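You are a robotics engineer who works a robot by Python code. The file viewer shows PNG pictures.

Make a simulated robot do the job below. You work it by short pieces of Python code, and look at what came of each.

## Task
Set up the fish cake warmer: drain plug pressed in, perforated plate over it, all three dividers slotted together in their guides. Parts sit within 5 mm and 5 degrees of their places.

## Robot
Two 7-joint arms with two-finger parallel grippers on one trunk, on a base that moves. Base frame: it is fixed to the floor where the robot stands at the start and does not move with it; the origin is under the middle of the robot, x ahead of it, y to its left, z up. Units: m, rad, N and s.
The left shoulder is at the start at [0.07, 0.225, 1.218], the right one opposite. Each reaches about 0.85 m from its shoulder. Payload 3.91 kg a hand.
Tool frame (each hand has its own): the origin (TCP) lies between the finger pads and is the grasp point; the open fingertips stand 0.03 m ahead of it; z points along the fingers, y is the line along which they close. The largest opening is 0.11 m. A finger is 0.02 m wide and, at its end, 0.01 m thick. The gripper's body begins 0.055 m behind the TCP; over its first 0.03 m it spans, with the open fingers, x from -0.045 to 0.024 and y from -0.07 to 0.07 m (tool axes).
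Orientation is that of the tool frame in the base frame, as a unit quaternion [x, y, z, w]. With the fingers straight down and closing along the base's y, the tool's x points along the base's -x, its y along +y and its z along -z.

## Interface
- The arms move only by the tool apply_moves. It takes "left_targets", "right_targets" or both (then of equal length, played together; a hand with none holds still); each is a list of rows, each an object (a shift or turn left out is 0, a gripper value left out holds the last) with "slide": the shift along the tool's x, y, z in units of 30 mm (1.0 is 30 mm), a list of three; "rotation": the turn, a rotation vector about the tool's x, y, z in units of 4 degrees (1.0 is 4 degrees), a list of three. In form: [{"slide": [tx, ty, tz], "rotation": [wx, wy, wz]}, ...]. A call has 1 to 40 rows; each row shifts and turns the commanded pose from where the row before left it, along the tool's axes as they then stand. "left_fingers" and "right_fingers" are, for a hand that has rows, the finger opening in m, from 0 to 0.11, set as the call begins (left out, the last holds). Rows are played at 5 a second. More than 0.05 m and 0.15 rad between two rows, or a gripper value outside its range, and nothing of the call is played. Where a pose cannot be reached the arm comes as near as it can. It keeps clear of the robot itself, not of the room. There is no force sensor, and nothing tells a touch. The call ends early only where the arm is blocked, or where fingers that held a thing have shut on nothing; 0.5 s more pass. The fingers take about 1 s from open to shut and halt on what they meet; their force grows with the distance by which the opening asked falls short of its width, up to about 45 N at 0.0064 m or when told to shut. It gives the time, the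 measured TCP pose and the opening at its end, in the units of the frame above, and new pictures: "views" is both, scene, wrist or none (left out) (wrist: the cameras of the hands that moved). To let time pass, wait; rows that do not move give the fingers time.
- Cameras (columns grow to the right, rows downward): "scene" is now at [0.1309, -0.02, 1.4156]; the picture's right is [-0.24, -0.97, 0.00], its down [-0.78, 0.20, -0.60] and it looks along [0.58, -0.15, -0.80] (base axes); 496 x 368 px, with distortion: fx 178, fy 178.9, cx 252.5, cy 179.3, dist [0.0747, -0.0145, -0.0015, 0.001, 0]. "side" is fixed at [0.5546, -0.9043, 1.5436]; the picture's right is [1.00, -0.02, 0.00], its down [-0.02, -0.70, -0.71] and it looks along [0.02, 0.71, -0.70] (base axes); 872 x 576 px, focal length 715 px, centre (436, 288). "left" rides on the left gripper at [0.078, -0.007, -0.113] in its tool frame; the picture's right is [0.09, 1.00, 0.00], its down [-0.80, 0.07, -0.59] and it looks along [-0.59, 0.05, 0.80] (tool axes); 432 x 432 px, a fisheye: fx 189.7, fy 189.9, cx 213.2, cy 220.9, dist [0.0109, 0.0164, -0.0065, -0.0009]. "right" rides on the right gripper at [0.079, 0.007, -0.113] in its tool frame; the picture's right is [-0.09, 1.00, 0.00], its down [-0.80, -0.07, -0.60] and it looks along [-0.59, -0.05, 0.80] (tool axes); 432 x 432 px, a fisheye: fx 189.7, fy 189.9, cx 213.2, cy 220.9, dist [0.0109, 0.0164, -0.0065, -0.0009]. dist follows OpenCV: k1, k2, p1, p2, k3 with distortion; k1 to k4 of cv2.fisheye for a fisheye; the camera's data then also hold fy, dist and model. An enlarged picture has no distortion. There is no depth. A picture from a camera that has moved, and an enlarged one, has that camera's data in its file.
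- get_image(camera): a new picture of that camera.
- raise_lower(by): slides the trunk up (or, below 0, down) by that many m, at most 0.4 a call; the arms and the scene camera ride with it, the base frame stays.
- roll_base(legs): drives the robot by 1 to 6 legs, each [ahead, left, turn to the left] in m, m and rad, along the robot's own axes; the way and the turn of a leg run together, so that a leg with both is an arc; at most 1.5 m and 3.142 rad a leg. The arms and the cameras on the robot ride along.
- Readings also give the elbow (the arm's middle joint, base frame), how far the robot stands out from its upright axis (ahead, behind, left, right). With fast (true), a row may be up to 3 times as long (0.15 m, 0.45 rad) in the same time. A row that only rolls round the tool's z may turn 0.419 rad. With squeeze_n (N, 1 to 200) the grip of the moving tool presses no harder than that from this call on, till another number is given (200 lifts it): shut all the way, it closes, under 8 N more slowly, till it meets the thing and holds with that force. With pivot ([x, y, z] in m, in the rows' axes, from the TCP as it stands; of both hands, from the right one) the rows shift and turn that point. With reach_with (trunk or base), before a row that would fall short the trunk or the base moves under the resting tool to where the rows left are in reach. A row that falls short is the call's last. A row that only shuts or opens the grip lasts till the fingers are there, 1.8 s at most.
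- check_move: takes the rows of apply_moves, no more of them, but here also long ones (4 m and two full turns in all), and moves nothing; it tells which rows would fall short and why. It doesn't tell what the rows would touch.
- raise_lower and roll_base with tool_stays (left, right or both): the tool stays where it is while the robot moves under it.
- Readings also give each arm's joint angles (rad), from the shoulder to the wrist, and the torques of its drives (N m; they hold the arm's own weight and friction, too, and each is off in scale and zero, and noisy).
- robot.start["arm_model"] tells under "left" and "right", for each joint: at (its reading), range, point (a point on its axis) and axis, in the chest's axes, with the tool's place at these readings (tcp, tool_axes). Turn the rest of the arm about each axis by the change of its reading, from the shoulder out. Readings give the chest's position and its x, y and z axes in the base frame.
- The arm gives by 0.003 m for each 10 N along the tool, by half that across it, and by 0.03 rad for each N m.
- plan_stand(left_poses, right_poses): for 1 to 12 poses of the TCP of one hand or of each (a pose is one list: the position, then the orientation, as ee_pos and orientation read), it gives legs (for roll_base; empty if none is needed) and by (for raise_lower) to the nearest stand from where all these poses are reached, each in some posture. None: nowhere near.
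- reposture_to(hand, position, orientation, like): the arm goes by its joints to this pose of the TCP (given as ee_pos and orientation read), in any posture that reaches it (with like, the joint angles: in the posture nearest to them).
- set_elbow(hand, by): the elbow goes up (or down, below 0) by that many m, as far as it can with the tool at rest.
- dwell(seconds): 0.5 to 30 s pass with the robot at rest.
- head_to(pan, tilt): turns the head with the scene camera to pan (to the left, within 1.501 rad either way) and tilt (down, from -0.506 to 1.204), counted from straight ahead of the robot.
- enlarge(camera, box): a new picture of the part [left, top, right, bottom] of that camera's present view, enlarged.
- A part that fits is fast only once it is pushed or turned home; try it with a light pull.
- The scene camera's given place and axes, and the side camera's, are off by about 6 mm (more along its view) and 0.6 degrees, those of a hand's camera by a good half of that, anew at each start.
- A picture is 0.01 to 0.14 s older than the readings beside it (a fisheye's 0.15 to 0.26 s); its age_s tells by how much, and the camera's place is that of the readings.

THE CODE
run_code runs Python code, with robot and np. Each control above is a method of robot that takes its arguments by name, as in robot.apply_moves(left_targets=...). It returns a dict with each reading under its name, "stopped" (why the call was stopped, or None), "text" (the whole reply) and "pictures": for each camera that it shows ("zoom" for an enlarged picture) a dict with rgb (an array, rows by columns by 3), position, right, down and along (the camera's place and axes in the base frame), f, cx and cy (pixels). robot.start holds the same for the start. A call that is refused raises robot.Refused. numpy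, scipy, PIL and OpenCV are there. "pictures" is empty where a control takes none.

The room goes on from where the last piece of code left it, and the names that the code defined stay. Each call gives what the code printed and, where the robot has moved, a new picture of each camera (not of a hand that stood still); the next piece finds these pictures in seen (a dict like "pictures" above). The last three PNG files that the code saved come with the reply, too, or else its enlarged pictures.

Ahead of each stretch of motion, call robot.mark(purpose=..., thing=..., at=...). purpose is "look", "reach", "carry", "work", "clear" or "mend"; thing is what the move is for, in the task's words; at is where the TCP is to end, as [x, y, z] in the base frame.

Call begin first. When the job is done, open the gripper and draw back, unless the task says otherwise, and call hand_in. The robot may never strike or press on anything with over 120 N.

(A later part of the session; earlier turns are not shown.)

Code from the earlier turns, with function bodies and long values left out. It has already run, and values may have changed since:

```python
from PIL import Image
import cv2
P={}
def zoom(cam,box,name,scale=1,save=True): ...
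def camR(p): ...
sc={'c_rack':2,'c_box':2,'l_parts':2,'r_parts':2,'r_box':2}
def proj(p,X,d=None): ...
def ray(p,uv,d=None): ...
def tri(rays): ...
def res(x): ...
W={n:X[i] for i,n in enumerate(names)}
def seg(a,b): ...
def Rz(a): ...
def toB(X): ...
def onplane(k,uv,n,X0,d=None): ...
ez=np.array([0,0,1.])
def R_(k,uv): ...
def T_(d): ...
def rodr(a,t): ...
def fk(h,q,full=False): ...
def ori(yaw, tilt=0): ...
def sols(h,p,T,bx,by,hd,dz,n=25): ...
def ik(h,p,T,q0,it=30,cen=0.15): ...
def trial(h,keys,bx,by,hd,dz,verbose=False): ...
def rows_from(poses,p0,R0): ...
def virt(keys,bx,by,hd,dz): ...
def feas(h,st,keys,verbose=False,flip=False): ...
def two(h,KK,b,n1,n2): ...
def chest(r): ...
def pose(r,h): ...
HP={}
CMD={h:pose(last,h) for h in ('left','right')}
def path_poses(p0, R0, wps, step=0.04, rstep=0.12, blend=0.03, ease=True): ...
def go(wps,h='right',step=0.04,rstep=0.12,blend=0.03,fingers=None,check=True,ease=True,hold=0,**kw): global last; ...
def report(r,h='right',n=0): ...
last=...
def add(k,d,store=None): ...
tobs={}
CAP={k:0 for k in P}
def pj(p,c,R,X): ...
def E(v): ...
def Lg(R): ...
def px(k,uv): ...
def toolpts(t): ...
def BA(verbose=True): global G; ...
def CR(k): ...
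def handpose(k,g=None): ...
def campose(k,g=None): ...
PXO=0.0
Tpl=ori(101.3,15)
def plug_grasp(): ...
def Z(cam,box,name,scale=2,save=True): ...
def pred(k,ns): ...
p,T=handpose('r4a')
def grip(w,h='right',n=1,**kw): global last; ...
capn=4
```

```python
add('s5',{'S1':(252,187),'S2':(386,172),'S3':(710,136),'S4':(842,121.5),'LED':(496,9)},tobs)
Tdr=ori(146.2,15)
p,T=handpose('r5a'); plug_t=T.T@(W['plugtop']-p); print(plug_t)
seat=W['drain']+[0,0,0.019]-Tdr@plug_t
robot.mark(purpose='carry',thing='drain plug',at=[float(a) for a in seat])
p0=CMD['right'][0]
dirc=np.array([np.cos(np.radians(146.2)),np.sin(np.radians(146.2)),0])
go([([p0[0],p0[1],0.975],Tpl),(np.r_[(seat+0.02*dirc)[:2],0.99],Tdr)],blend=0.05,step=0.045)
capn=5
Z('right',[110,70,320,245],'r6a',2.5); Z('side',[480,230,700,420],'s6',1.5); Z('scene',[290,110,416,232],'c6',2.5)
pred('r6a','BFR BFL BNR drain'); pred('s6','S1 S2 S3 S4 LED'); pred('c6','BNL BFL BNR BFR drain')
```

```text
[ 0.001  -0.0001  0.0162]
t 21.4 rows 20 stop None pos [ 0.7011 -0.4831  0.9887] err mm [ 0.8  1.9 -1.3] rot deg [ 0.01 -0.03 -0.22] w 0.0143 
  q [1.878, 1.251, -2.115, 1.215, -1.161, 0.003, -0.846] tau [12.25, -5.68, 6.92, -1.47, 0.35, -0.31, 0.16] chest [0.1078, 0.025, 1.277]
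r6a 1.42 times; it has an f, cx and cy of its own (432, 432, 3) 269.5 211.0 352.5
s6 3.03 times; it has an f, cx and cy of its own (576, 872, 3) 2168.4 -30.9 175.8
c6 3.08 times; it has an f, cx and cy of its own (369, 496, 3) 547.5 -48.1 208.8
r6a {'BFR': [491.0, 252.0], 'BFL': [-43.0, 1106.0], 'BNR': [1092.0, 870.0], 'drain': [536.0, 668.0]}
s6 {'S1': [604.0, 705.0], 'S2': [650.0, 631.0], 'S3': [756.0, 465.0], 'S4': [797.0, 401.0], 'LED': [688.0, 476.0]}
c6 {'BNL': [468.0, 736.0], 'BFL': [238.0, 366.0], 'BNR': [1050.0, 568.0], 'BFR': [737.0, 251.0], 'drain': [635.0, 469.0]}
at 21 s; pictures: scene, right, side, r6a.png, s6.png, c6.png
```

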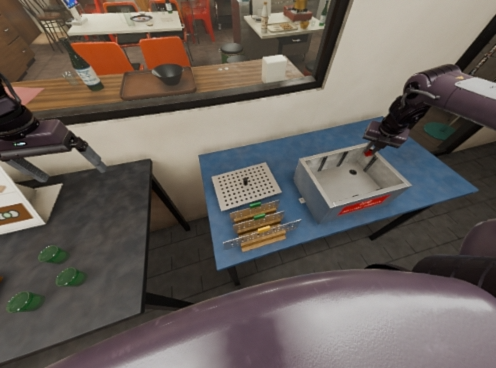

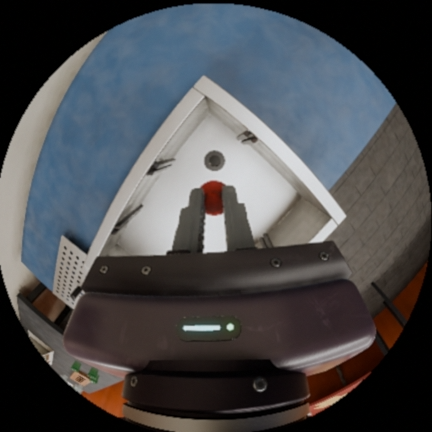

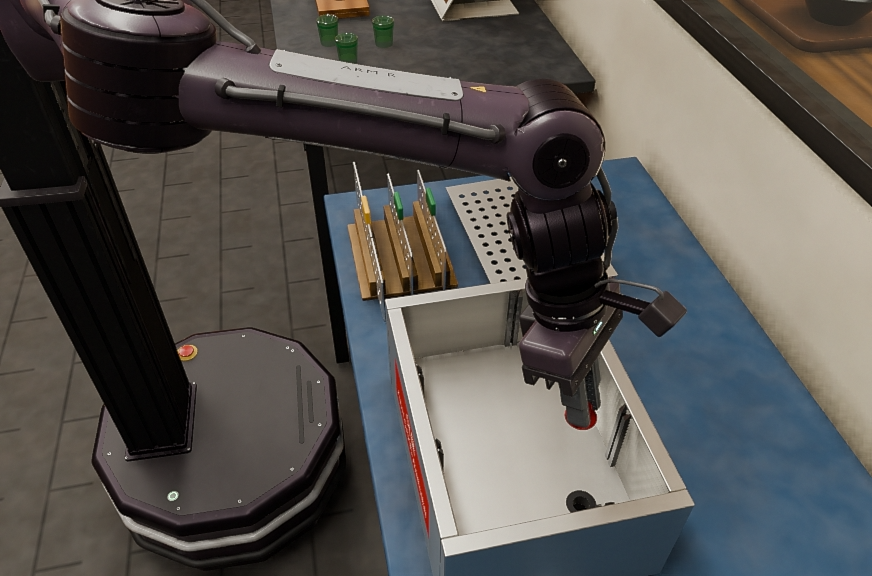

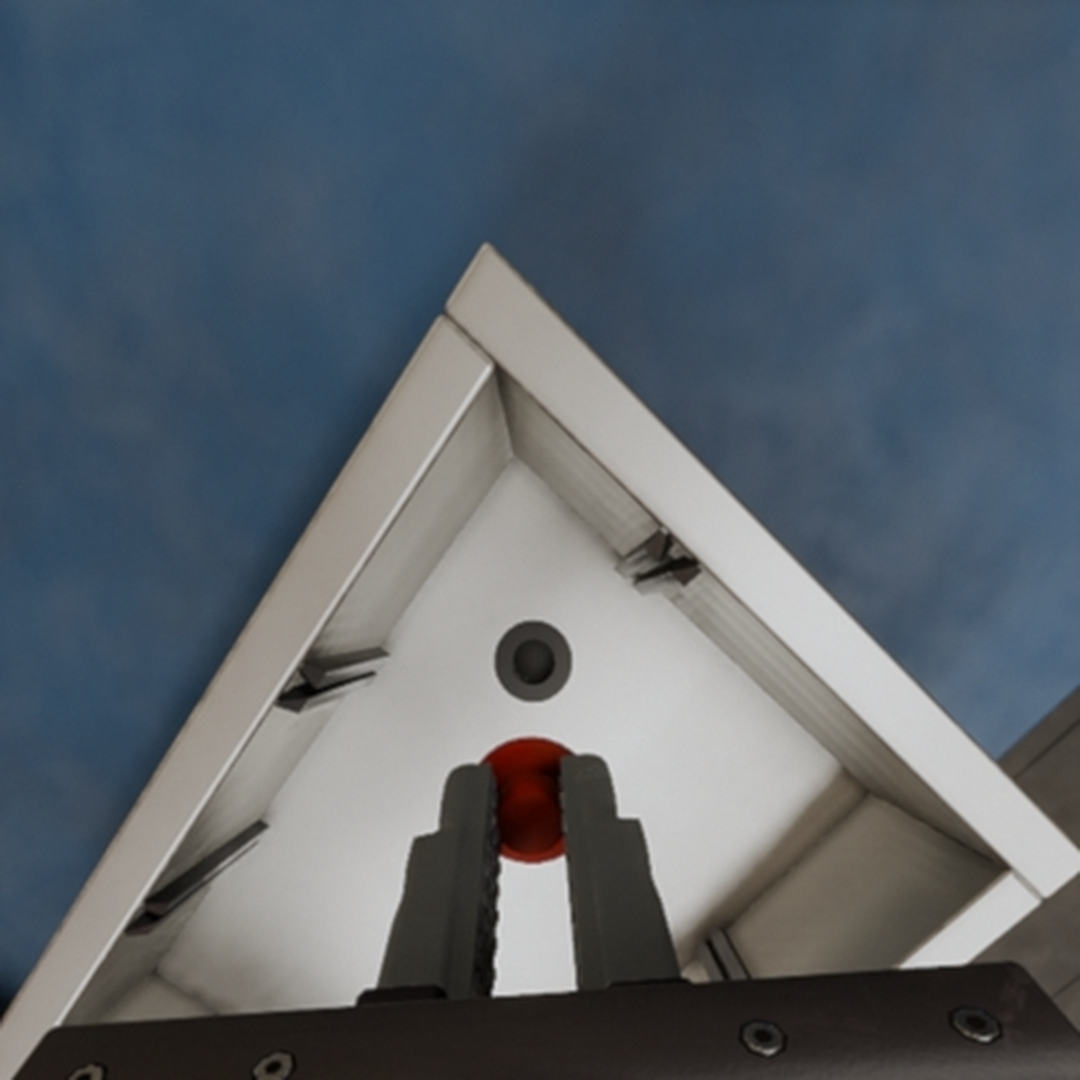

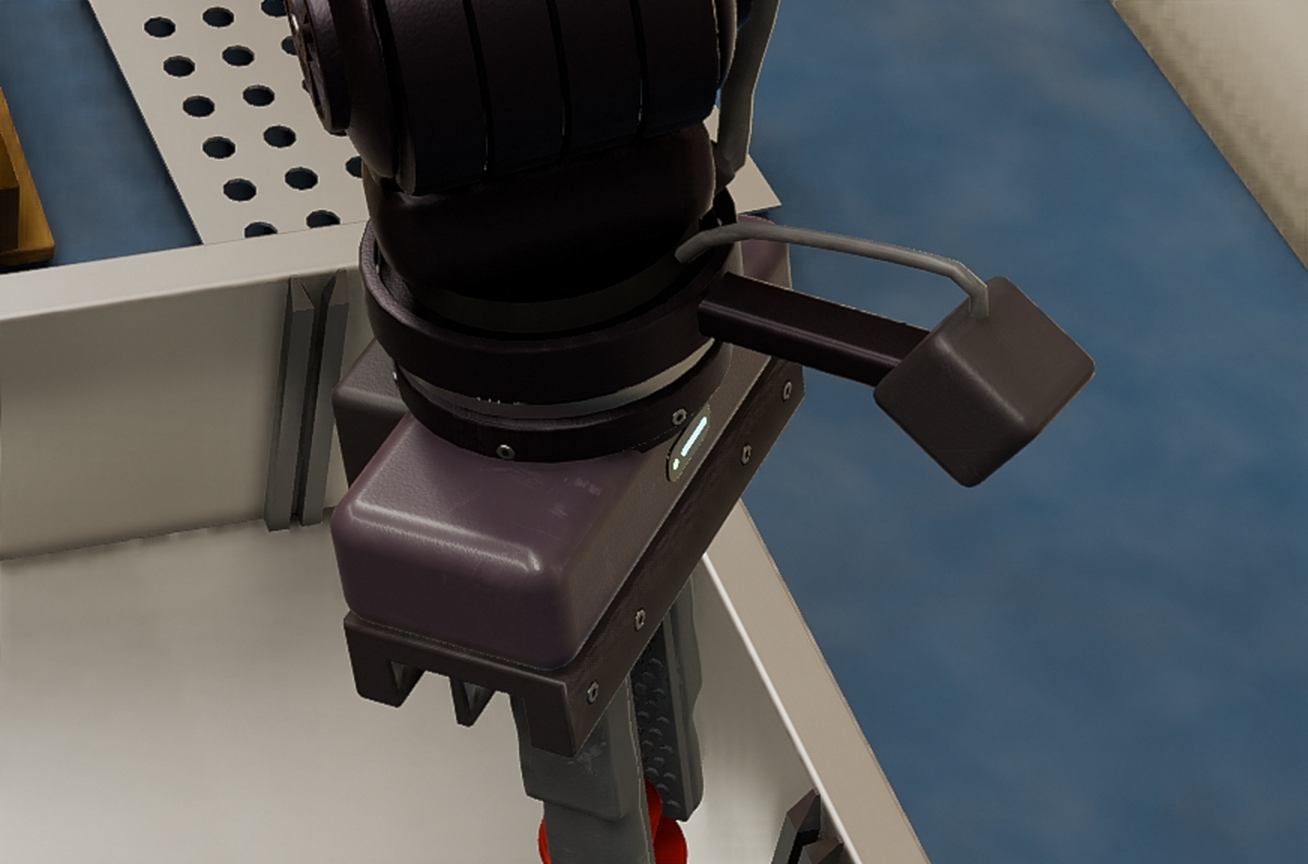

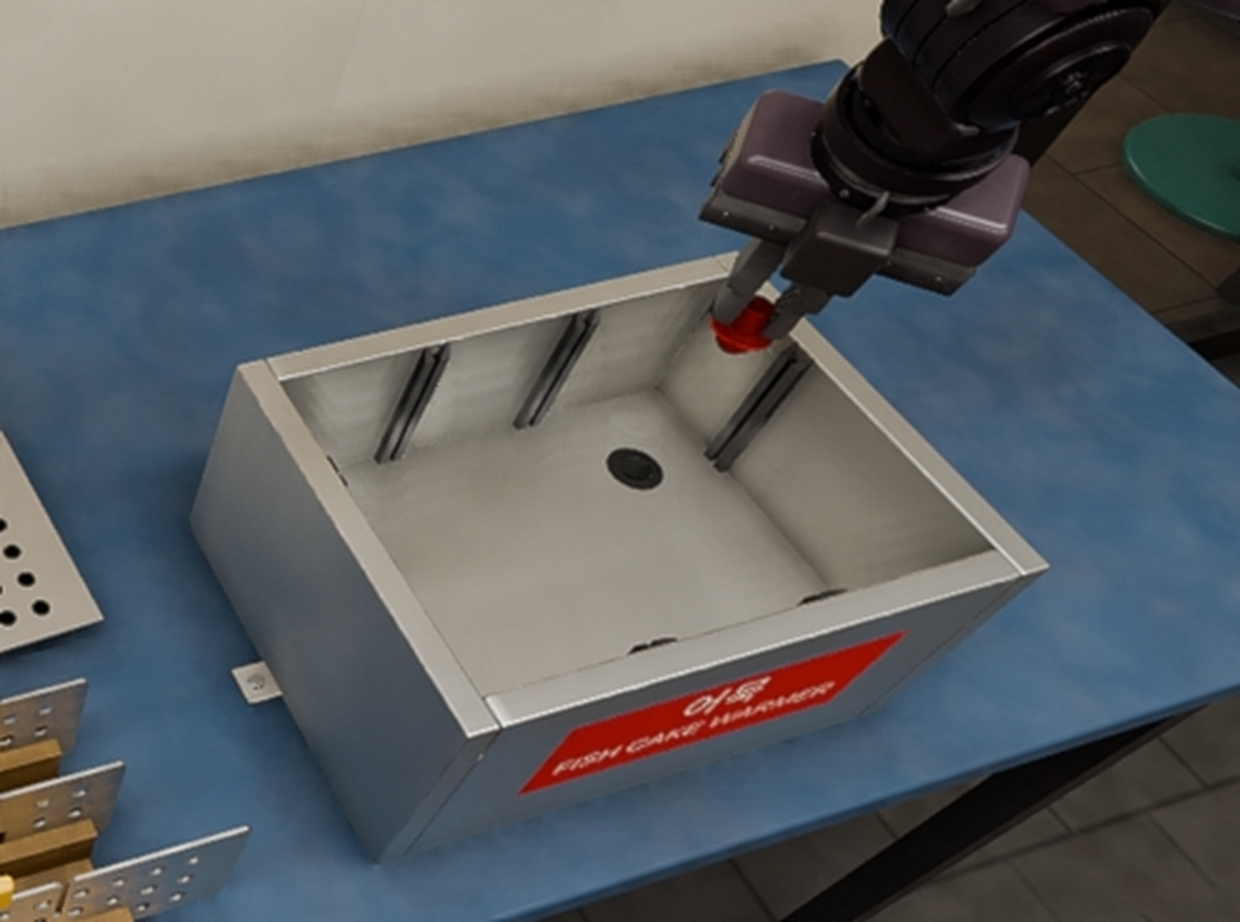

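```python
add('r6a',{'BFR':(486,242),'drain':(533.5,660.5),'jFR':(444,312),'jNR':(1043,898)})
add('s_g3',{'jFR':(1255,540)}); add('s_box',{'jNR':(249,507)}); add('c6',{'jNR':(1025,574),'BNL':(468,737),'BFL':(239,365),'BNR':(1049,567),'drain':(635.5,468),'bolt':(257,682)})
add('s6',{'S1':(593,692),'S2':(640,618),'S3':(746,454),'S4':(787,390),'LED':(676,464)},tobs)
BA()
for a,b in [('BNL','BNR'),('BFL','BFR'),('BFL','BNL'),('BFR','BNR'),('Ll','Lr'),('Al','Ar'),('Bl','Br'),('PNL','PNR'),('PFL','PFR'),('PFL','PNL'),('PFR','PNR')]: seg(a,b)
p,T=handpose('r5a'); plug_t=T.T@(W['plugtop']-p); plug_ax=T.T@ez; print(plug_t,plug_ax)
Z('right',[175,135,255,230],'r6b',2,False); Z('side',[530,385,650,515],'s6b',2,False); Z('scene',[342,138,386,180],'c6b',2,False)
def circ(c,n,r,N=48):
    a=np.cross(n,[1,0.1,0]);a/=np.linalg.norm(a);b=np.cross(n,a);t=np.linspace(0,2*np.pi,N+1)[:,None]
    return c+r*(np.cos(t)*a+np.sin(t)*b)
def overlay(k,curves,crop=None,gain=1.0,up=1,cam=None,name=None):
    s=sc[k]*up; im=np.clip(255*(P[k]['rgb']/255.)**(1/gain),0,255).astype('uint8'); im=cv2.resize(im,None,fx=s,fy=s,interpolation=cv2.INTER_CUBIC)
    c,R=cam or campose(k)
    for X,col in curves:
        uv=(pj(P[k],c,R,np.array(X))+PXO)*s-0.5
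        cv2.polylines(im,[np.round(uv*16).astype(np.int32)],False,col,1,cv2.LINE_AA,4)
    if crop: im=im[crop[1]*up:crop[3]*up,crop[0]*up:crop[2]*up]
    Image.fromarray(im).save((name or k+'_o')+'.png')
def plugcurves(k):
    p,T=handpose(k); top=p+T@plug_t; n=T@plug_ax
    return [(circ(top,n,0.008),(0,255,0)),(circ(top-0.017*n,n,0.016),(0,255,0)),(circ(top-0.028*n,n,0.009),(0,255,255)),(circ(W['drain'],ez,0.017),(255,255,0)),(circ(W['drain'],ez,0.0096),(255,255,0))]
for k in ('r6b','s6b','c6b'): overlay(k,plugcurves(k),gain=1.4,crop=[500,0,1300,1152] if k=='s6b' else None)
```

```text
out Al l_parts [-1.3  2.3]
  out knobtop l_parts [0.1 2.3]
cost 77.0771621171223 n 288
{'s': array([-0.0002,  0.0008,  0.0129,  0.0057, -0.0047, -0.0079]), 'c': array([ 0.0013,  0.0026, -0.0032,  0.0019,  0.0051,  0.0014]), 'l': array([-0.0027,  0.0006, -0.0006,  0.0001,  0.0007,  0.0051]), 'r': array([-0.0001, -0.0011,  0.0012, -0.0019, -0.0005,  0.0057]), 'n': array([-0.0007, -0.    , -0.    ,  0.0004,  0.0002,  0.0001])} [ 0.0234  0.0457  0.0251 -0.0671  0.0248  0.0064 -0.0909  0.0091  0.0557  0.0267]
0 [-0.3  0.1 -0.4  0.8 -0.2  1.7  0.   0.1 -0.1  0.4  0.2 -0. ]
1 [-0.2  0.3  0.2  0.8 -0.5 -1.6 -0.  -0.  -0.   0.   0.1 -0.2]
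2 [-0.2  0.1  0.1  0.1 -1.9  0.5 -0.   0.   0.   0.   0.   0. ]
3 [ 0.1  0.1 -1.7 -0.4  1.5 -0.7  0.  -0.   0.1 -0.3 -0.   0.1]
4 [ 0.1  0.3  0.2 -0.2  0.6 -0.6 -0.  -0.   0.   0.  -0.  -0. ]
5 [-0.5 -0.2  0.7 -1.2  0.1  0.  -0.  -0.1  0.  -0.  -0.2  0.1]
BNL [ 0.5038 -0.277   0.9116]
BFL [ 0.7428 -0.2298  0.9117]
BNR [ 0.5687 -0.6032  0.9118]
BFR [ 0.8084 -0.5558  0.9116]
Ll [0.4358 0.1032 0.8538]
Lr [ 0.4931 -0.1836  0.8536]
Al [0.4933 0.0693 0.8537]
Ar [ 0.5332 -0.1305  0.8534]
Bl [0.5422 0.0791 0.8536]
Br [ 0.5822 -0.1205  0.8536]
PNL [0.5895 0.1216 0.7881]
PNR [ 0.6599 -0.1535  0.7881]
PFL [0.7773 0.1695 0.7881]
PFR [ 0.8469 -0.1056  0.7881]
plugtop [0.4962 0.1186 0.7931]
knobtop [0.7176 0.0077 0.8294]
drain [ 0.7231 -0.4994  0.8132]
bolt [ 0.6198 -0.2412  0.7681]
jFR [ 0.8042 -0.5396  0.9119]
jNR [ 0.5654 -0.5871  0.9122]
BNL BNR len 0.3325 ang 101.25 mid [ 0.5362 -0.4401  0.9117]
BFL BFR len 0.3325 ang 101.37 mid [ 0.7756 -0.3928  0.9117]
BFL BNL len 0.2436 ang 11.18 mid [ 0.6233 -0.2534  0.9117]
BFR BNR len 0.2443 ang 11.19 mid [ 0.6885 -0.5795  0.9117]
Ll Lr len 0.2924 ang 101.29 mid [ 0.4645 -0.0402  0.8537]
Al Ar len 0.2038 ang 101.28 mid [ 0.5133 -0.0306  0.8536]
Bl Br len 0.2035 ang 101.34 mid [ 0.5622 -0.0207  0.8536]
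PNL PNR len 0.2839 ang 104.34 mid [ 0.6247 -0.0159  0.7881]
PFL PFR len 0.2837 ang 104.21 mid [0.8121 0.032  0.7881]
PFL PNL len 0.1937 ang 14.31 mid [0.6834 0.1455 0.7881]
PFR PNR len 0.1931 ang 14.37 mid [ 0.7534 -0.1295  0.7881]
[0.0004 0.0002 0.0161] [ 0.2564  0.0036 -0.9666]
r6b 4.21 times; it has an f, cx and cy of its own (432, 432, 3) 797.8 207.3 392.8
s6b 4.43 times; it has an f, cx and cy of its own (576, 872, 3) 3169.1 -246.3 -429.8
c6b 9.02 times; it has an f, cx and cy of its own (369, 496, 3) 1606.3 -727.8 361.7
at 21 s; pictures: r6b_o.png, s6b_o.png, c6b_o.png
```

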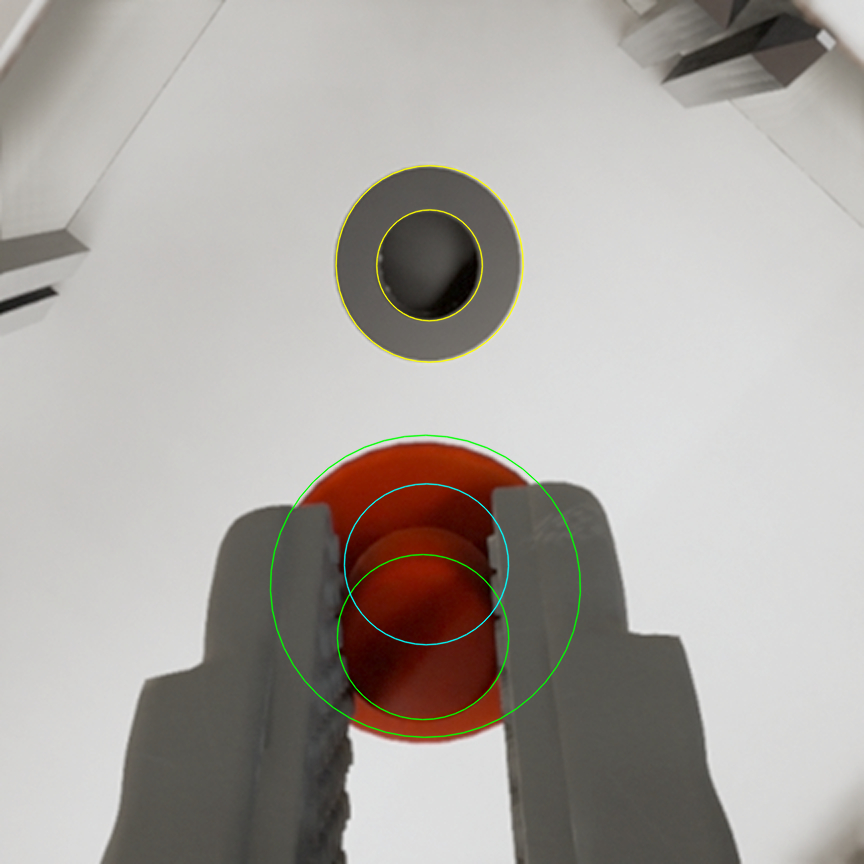

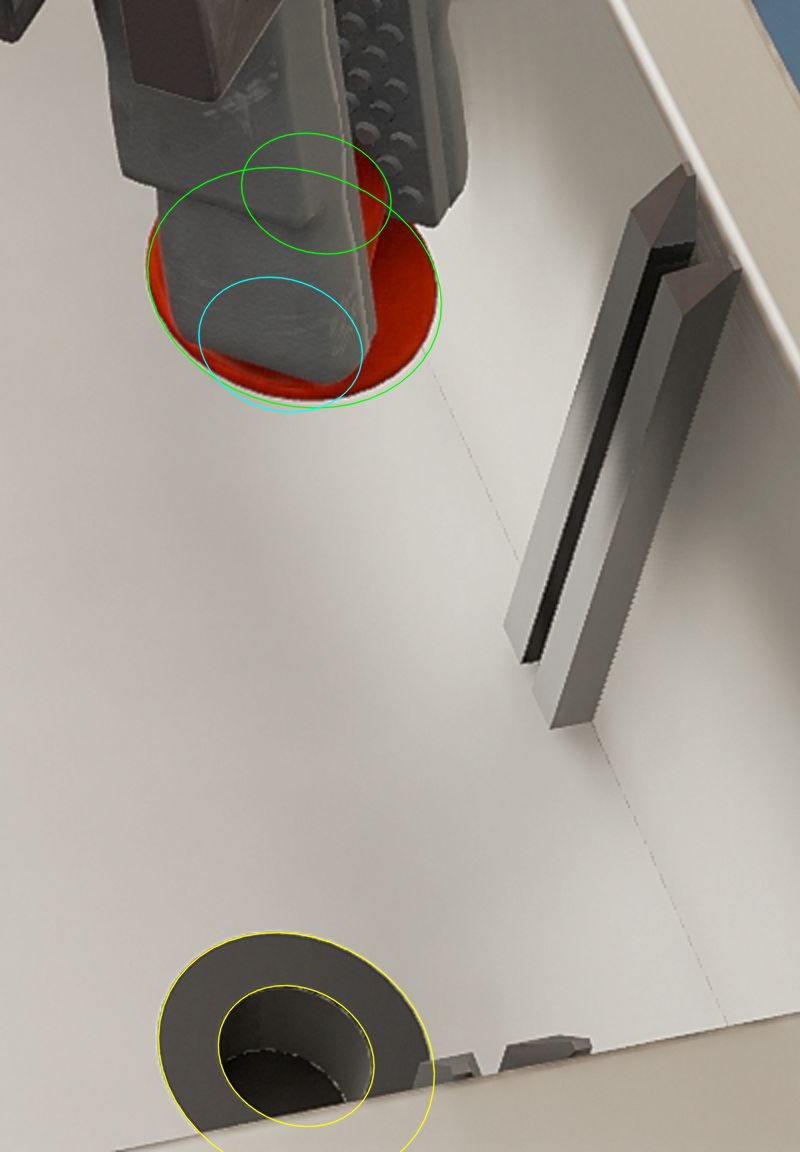

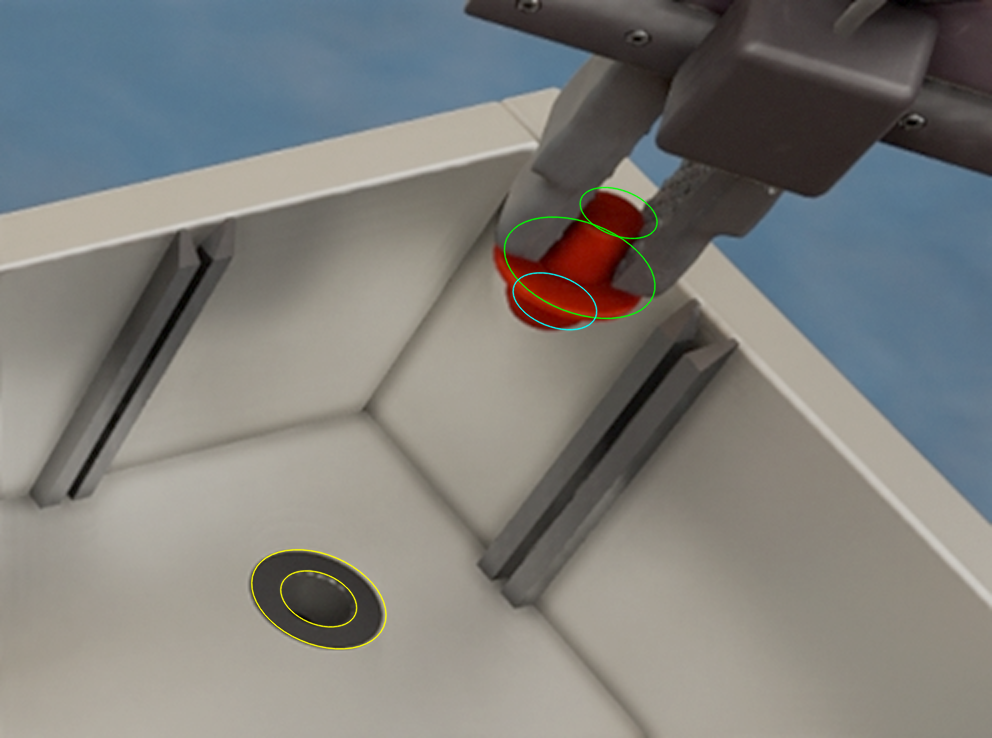

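```python
def rayk(k,uv,cam=None):
    c,R=cam or campose(k); u=px(k,uv); p=P[k]
    v=R@np.array([(u[0]-p['cx'])/p['f'],(u[1]-p['cy'])/p['f'],1]); return c,v/np.linalg.norm(v)
def T_(d):
    rs=[rayk(k,uv) for k,uv in d.items()]; X=tri(rs)
    print('tri',X,[round(float(1000*np.linalg.norm(np.cross(X-c,v))),2) for c,v in rs]); return X
fl=T_({'s6b':(791.5,283),'c6b':(569,271)})
p,T=handpose('r6b'); print('model flange',p+T@(plug_t-0.017*plug_ax),'hand',p,'cmd',CMD['right'][0])
fl_t=T.T@(fl-p); print(fl_t, plug_t-0.017*plug_ax)
fl_use=0.6*fl_t+0.4*(plug_t-0.017*plug_ax)
tgt=W['drain']+[0,0,0.020]-Tdr@fl_use; print(tgt)
go([(tgt+[0,0,0.04],Tdr),(tgt,Tdr)],step=0.03)
capn=6
Z('right',[175,135,255,230],'r7',2,False); Z('side',[525,440,645,520],'s7',1.5,False); Z('scene',[332,148,376,186],'c7',2,False)
for k in ('r7','s7','c7'): overlay(k,plugcurves(k),gain=1.4)
```

```text
tri [ 0.7045 -0.4846  0.9555] [0.03, 0.03]
model flange [ 0.7043 -0.486   0.957 ] hand [ 0.7006 -0.4833  0.9894] cmd [ 0.7003 -0.485   0.99  ]
[-0.005  -0.0011  0.0338] [-0.004   0.0001  0.0325]
[ 0.7193 -0.4976  0.8665]
t 23.0 rows 6 stop None pos [ 0.7188 -0.4977  0.8661] err mm [-0.5 -0.1 -0.4] rot deg [ 0.12 -0.06 -0.2 ] w 0.0143 
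  q [1.487, 1.061, -2.117, 0.923, -0.824, 0.147, -0.81] tau [14.52, 0.43, 4.71, -3.32, 0.39, -0.18, 0.17] chest [0.1081, 0.0249, 1.277]
r7 4.21 times; it has an f, cx and cy of its own (432, 432, 3) 797.8 207.3 392.8
s7 7.20 times; it has an f, cx and cy of its own (576, 872, 3) 5149.8 -636.8 -1094.4
c7 9.90 times; it has an f, cx and cy of its own (369, 496, 3) 1762.9 -731.1 302.9
at 23 s; pictures: scene, right, side, r7_o.png, s7_o.png, c7_o.png
```

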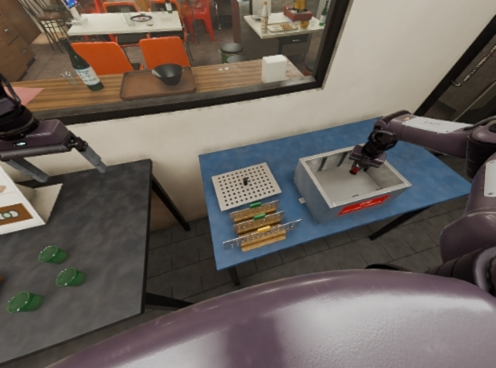

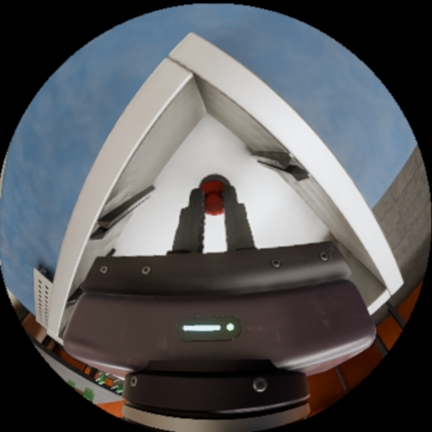

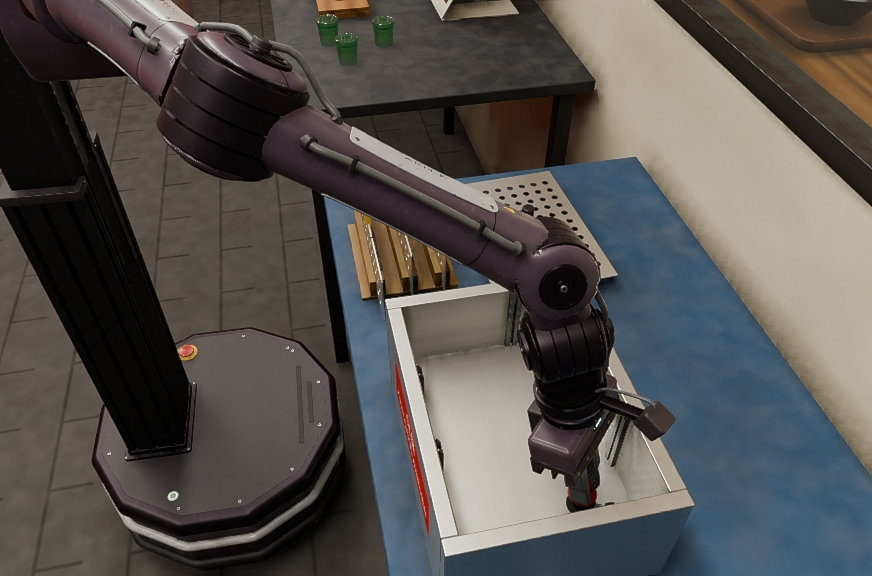

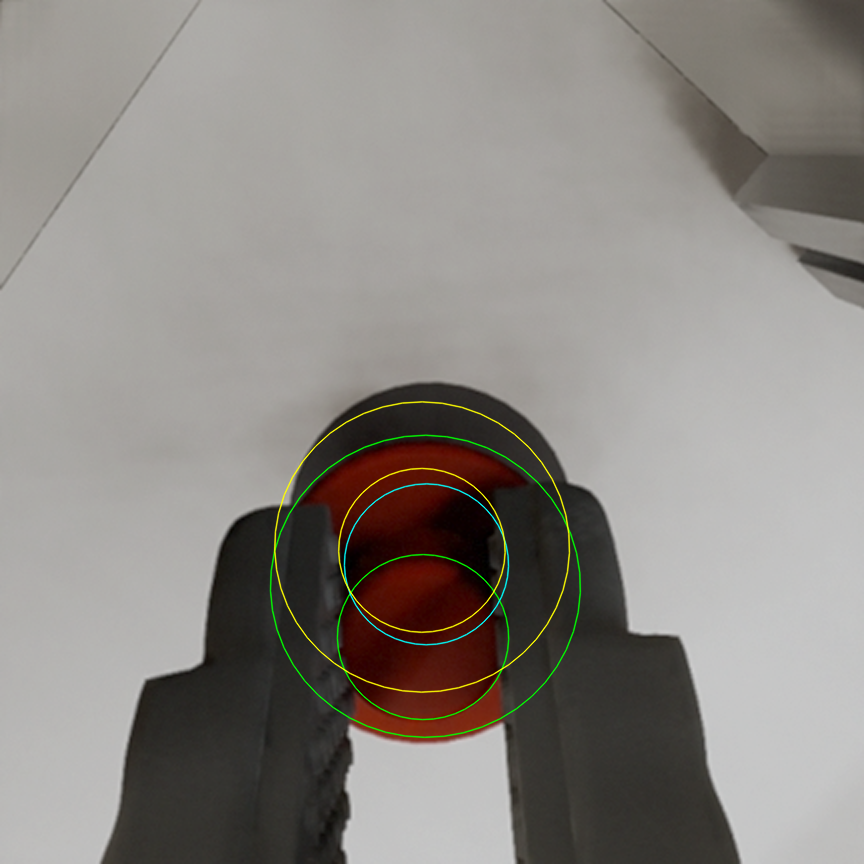

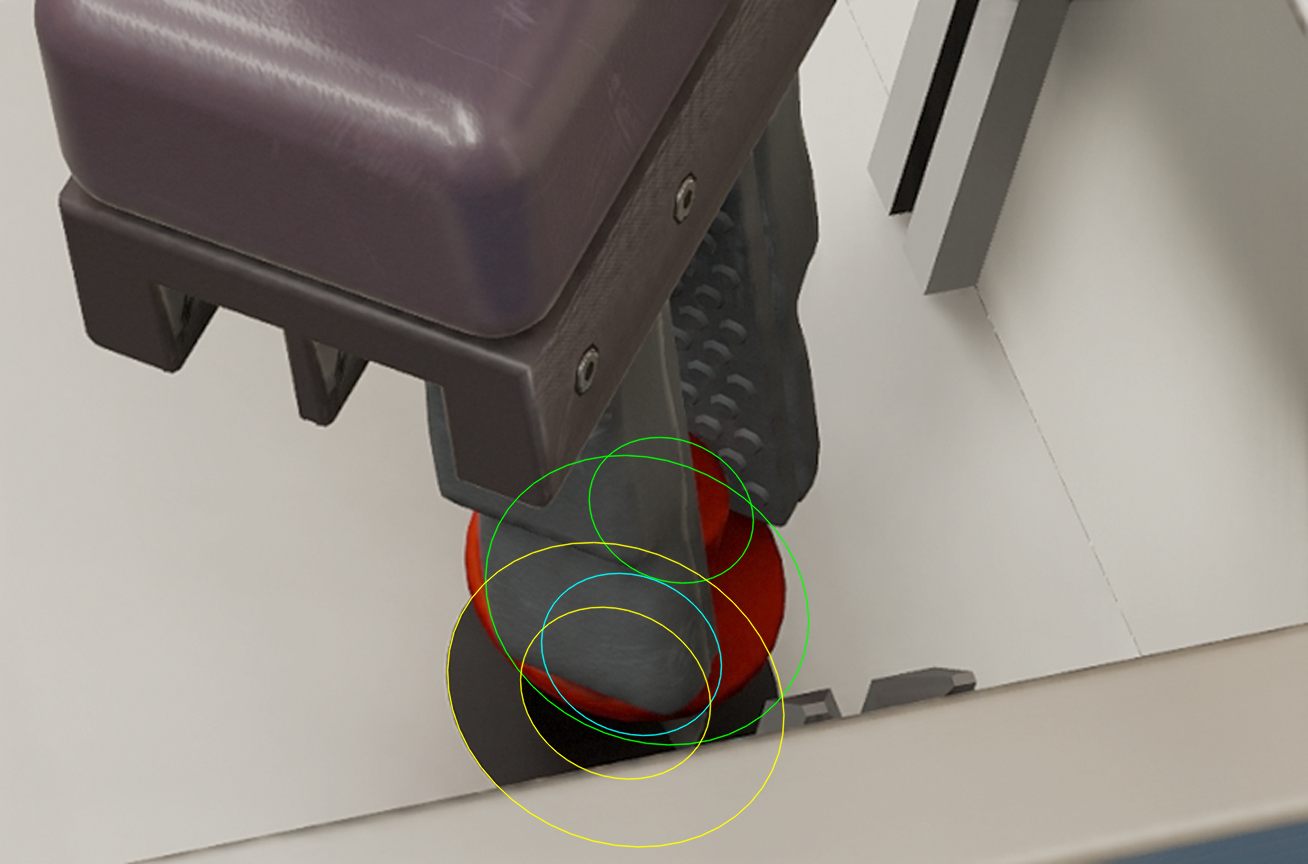

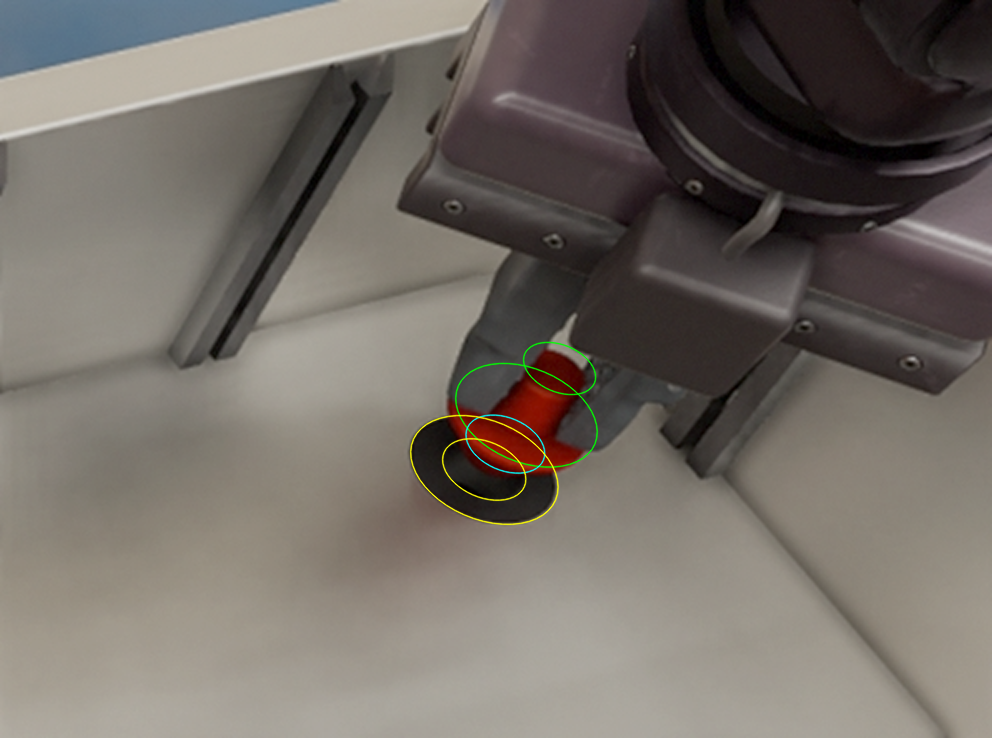

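```python
add('s7',{'S1':(589,369),'S2':(686,198)},tobs); add('r7',{'drain':(431,528)})
add('c7',{'Q4':(453.5,206),'Q3':(554.5,240.5),'Q2':(804.5,326.5),'Q1':(910,362.5),'FL':(518,423)},tobs)
add('c6b',{'Q4':(528,4),'Q3':(638,37),'Q2':(912,121),'FL':(569,271)},tobs)
add('s7',{'FL':(625.5,577)},tobs); add('s6b',{'FL':(791.5,283)},tobs); add('r6b',{'FL':(425,592)},tobs)
import inspect
def toolpts(t): return {'S1':[t[0],t[1],t[3]],'S2':[t[0],t[2],t[3]],'S3':[t[0],-t[2],t[3]],'S4':[t[0],-t[1],t[3]],'LED':t[4:7],'Fp':[t[7],t[8],t[9]],'Fm':[t[7],-t[8],t[9]],'Fmb':[-t[7],-t[8],t[9]],
  'Q1':[-t[0],t[1],t[3]],'Q2':[-t[0],t[2],t[3]],'Q3':[-t[0],-t[2],t[3]],'Q4':[-t[0],-t[1],t[3]]}
FLobs=tobs.pop('FL')
fl=T_({'s7':(625.5,577),'c7':(518,423)}); print(fl-W['drain'])
BA()
fl=T_({'s7':(625.5,577),'c7':(518,423)}); print(fl-W['drain'])
fl=T_({'s7':(625.5,577),'c7':(518,423),'r7':(425,592)}); print(fl-W['drain'])
p,T=handpose('r7'); print(T.T@(fl-p), p, np.degrees(Lg(T@Tdr.T)))
pred('r7','drain');pred('c7','drain');pred('s7','drain')
```

```text
tri [ 0.7214 -0.4979  0.833 ] [0.2, 0.2]
[-0.0017  0.0016  0.0199]
  out Ll r3a [-2.2 -0.2]
  out Al l_parts [-1.4  2.7]
  out knobtop l_parts [0.2 2.5]
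cost 105.84789859728286 n 314
{'s': array([-0.001 , -0.0026,  0.0075,  0.0021, -0.0041, -0.0067]), 'c': array([ 0.0019,  0.0016, -0.0044,  0.0007,  0.0043,  0.0011]), 'l': array([-0.0012,  0.0001, -0.0008, -0.0001, -0.0011,  0.0014]), 'r': array([ 0.0002, -0.0011,  0.0006, -0.0014,  0.0001,  0.0048]), 'n': array([-0.0005,  0.0001,  0.0001,  0.0008,  0.0005, -0.    ])} [ 0.0235  0.0459  0.0251 -0.0675  0.025   0.0064 -0.0914  0.0091  0.056   0.0268]
0 [-0.1 -0.4 -0.   0.4 -0.2  0.6 -0.1  0.3 -0.   0.5  1.  -0. ]
1 [ 0.1  0.2  0.4  0.5 -0.8 -2.2 -0.1 -0.  -0.1  0.1  0.4 -0. ]
2 [-0.3  0.5  0.5  0.5 -0.7  0.  -0.  -0.  -0.  -0.  -0.   0. ]
3 [ 0.   0.2 -1.9 -0.2  1.3 -0.6  0.  -0.   0.1 -0.3  0.   0. ]
4 [-0.1  0.2 -0.1 -0.2  0.5 -0.5 -0.   0.  -0.   0.  -0.  -0. ]
5 [ 0.  -0.1  0.9 -1.6  0.1 -0.5 -0.  -0.1 -0.2  0.3  0.3  0.8]
6 [-0.2  0.9  0.  -0.7 -0.2 -0.3  0.2  0.  -0.1  0.1  1.1  0.1]
BNL [ 0.5037 -0.2776  0.9118]
BFL [ 0.7434 -0.2302  0.9117]
BNR [ 0.5688 -0.6044  0.9118]
BFR [ 0.8093 -0.5566  0.9115]
Ll [0.4355 0.1032 0.854 ]
Lr [ 0.4929 -0.184   0.8538]
Al [0.4931 0.0693 0.8538]
Ar [ 0.5331 -0.1309  0.8537]
Bl [0.5421 0.0791 0.8537]
Br [ 0.5822 -0.1208  0.8538]
PNL [0.5896 0.1218 0.7876]
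PNR [ 0.6602 -0.154   0.7877]
PFL [0.7778 0.1697 0.7875]
PFR [ 0.8479 -0.1059  0.7875]
plugtop [0.496  0.1186 0.7928]
knobtop [0.7181 0.0078 0.8288]
drain [ 0.7237 -0.5007  0.8124]
bolt [ 0.6198 -0.2417  0.7682]
jFR [ 0.806  -0.5397  0.9102]
jNR [ 0.5651 -0.5881  0.9119]
tri [ 0.7216 -0.4996  0.8332] [0.32, 0.32]
[-0.0021  0.001   0.0208]
tri [ 0.7218 -0.4995  0.833 ] [0.17, 0.53, 0.38]
[-0.0018  0.0011  0.0206]
[-0.0045  0.0005  0.0331] [ 0.7186 -0.4968  0.8661] [ 0.0789 -0.0718 -0.2152]
r7 {'drain': [429.0, 529.0]}
c7 {'drain': [479.0, 470.0]}
s7 {'drain': [615.0, 691.0]}
at 23 s; pictures: none, as the robot has not moved
```

```python
def rel(d,rot=None,**kw):
    p,R=CMD['right']
    if rot is not None: R=E(np.radians(np.array(rot,float)))@R
    return go([(p+np.array(d),R)],**kw)
rel([0.0018,-0.0012,-0.005],step=0.01,check=False)
capn=7
Z('right',[175,135,255,230],'r8',2,False); Z('side',[525,440,645,520],'s8',1.5,False); Z('scene',[332,148,376,186],'c8',2,False)
def want(h): return [(circ(W['drain']+[0,0,h],ez,0.016),(0,255,0)),(circ(W['drain'],ez,0.017),(255,255,0))]
for k in ('r8','s8','c8'): overlay(k,want(0.0155),gain=1.4)
```

```text
t 23.7 rows 2 stop None pos [ 0.7204 -0.4995  0.8597] err mm [-0.7 -0.7 -1.8] rot deg [ 0.01 -0.03 -0.22] w 0.0143 
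  q [1.464, 1.042, -2.117, 0.888, -0.81, 0.164, -0.81] tau [14.89, 1.17, 4.15, -3.0, 0.53, -0.35, 0.18] chest [0.1081, 0.025, 1.277]
r8 4.21 times; it has an f, cx and cy of its own (432, 432, 3) 797.8 207.3 392.8
s8 7.20 times; it has an f, cx and cy of its own (576, 872, 3) 5149.8 -636.8 -1094.4
c8 9.90 times; it has an f, cx and cy of its own (369, 496, 3) 1762.9 -731.1 302.9
at 24 s; pictures: scene, right, side, r8_o.png, s8_o.png, c8_o.png
```

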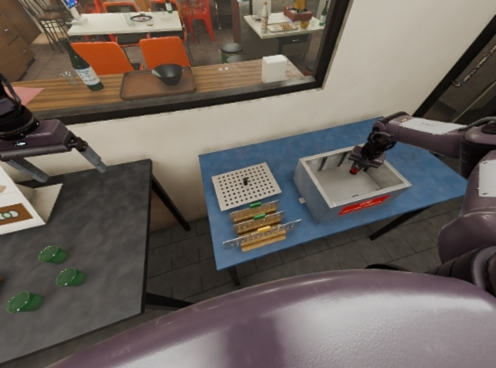

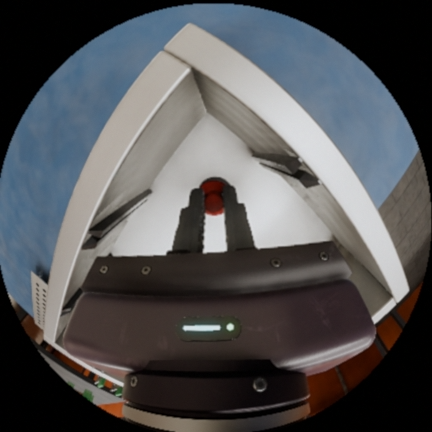

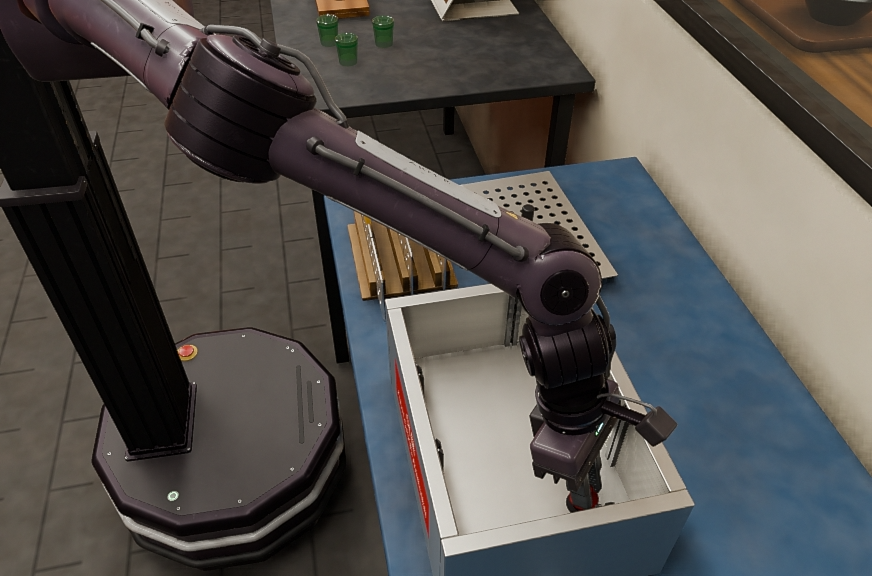

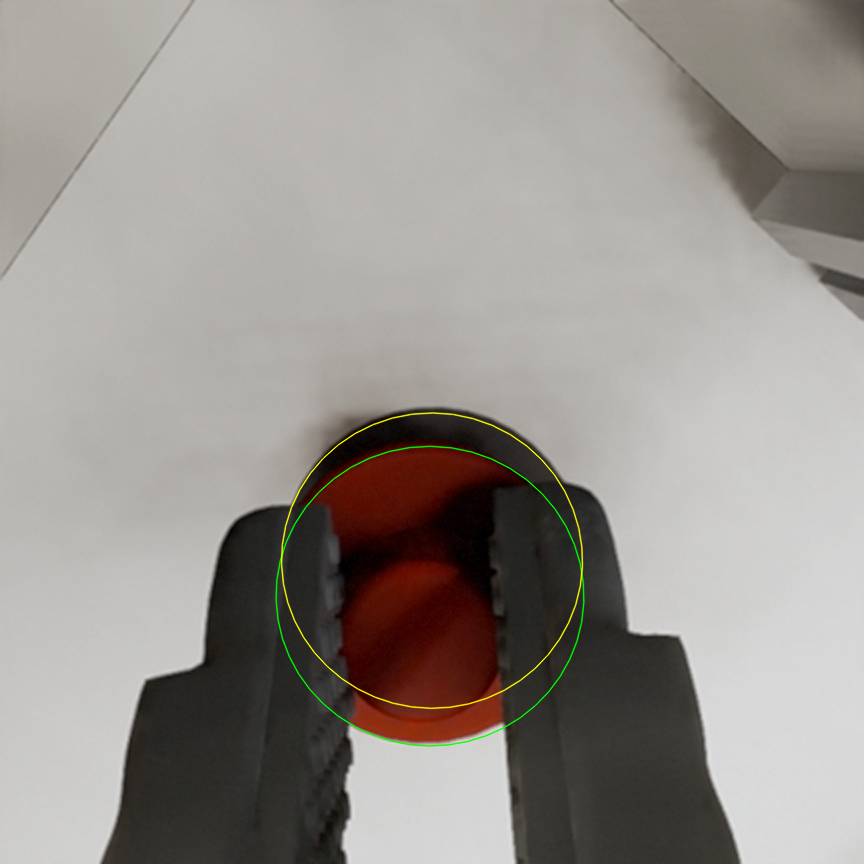

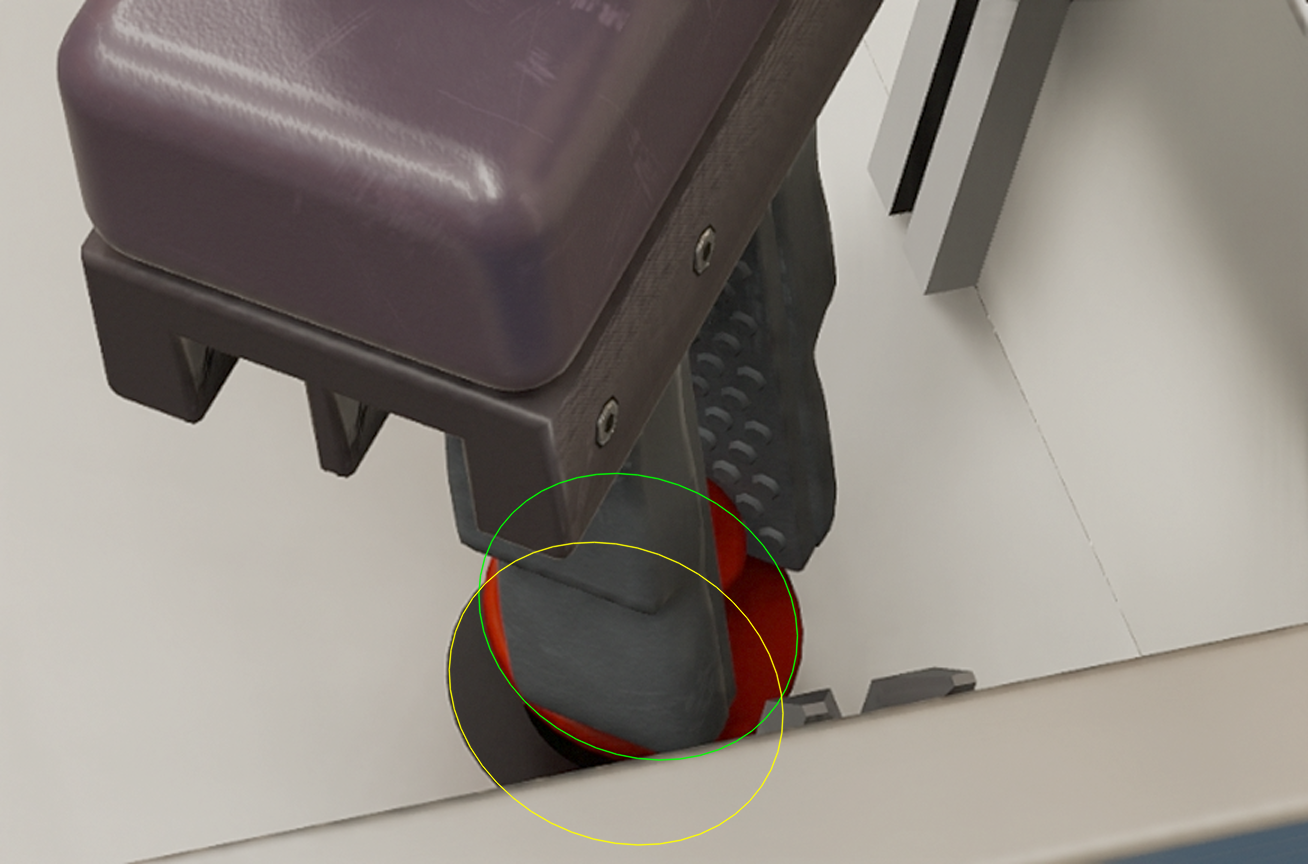

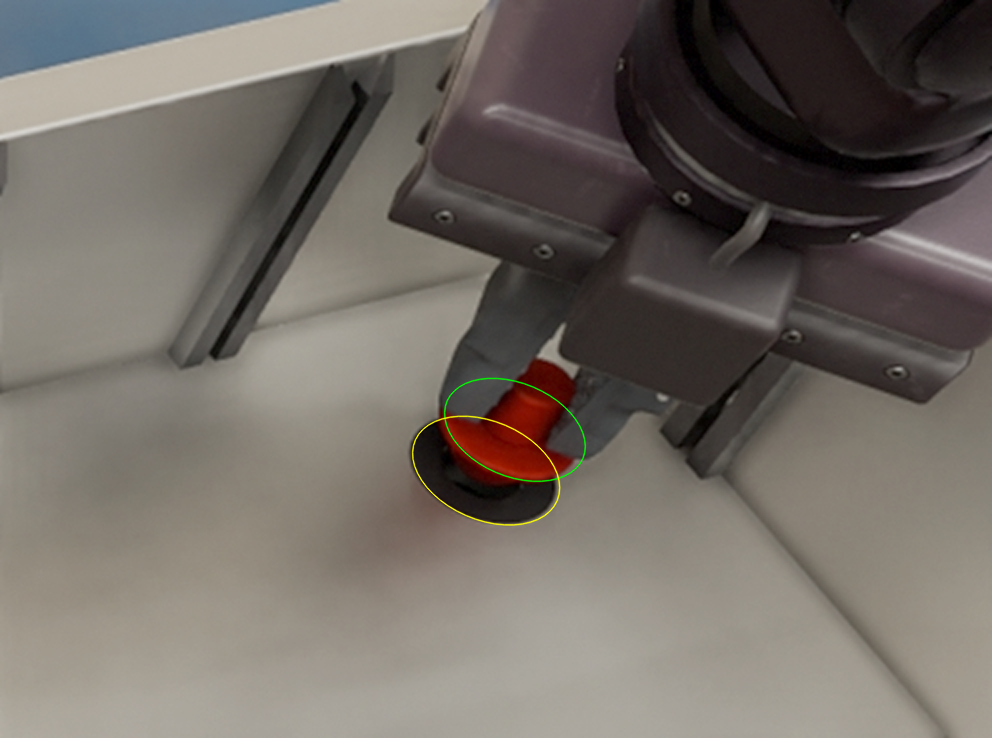

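```python
fl=T_({'s8':(642.5,622),'c8':(510,431)}); d=fl-W['drain']; print(d)
robot.mark(purpose='work',thing='drain plug',at=[float(a) for a in CMD['right'][0]+[0,0,-0.0135]])
p,R=CMD['right']; dxy=np.clip(-0.6*d[:2],-0.0006,0.0006)
go([(p+[dxy[0],dxy[1],-0.002],R),(p+[dxy[0],dxy[1],-0.0185],R)],step=0.005,check=False,blend=0.001)
capn=8
Z('right',[175,135,255,230],'r9',2,False); Z('side',[525,440,645,520],'s9',1.5,False); Z('scene',[332,148,376,186],'c9',2,False)
for k in ('r9','s9','c9'): overlay(k,want(0.0015),gain=1.4)
```

```text
tri [ 0.7244 -0.5007  0.8263] [0.06, 0.06]
[ 0.0007 -0.      0.0139]
t 25.2 rows 6 stop None pos [ 0.7192 -0.4982  0.8465] err mm [-1.4  0.6  3.5] rot deg [ 0.05  0.08 -0.22] w 0.0143 
  q [1.415, 1.011, -2.112, 0.84, -0.782, 0.185, -0.801] tau [12.72, 0.48, 3.88, -1.88, 0.77, 0.08, 0.26] chest [0.1068, 0.0258, 1.2772]
r9 4.21 times; it has an f, cx and cy of its own (432, 432, 3) 797.8 207.3 392.8
s9 7.20 times; it has an f, cx and cy of its own (576, 872, 3) 5149.8 -636.8 -1094.4
c9 9.90 times; it has an f, cx and cy of its own (369, 496, 3) 1762.9 -731.1 302.9
at 25 s; pictures: scene, right, side, r9_o.png, s9_o.png, c9_o.png
```

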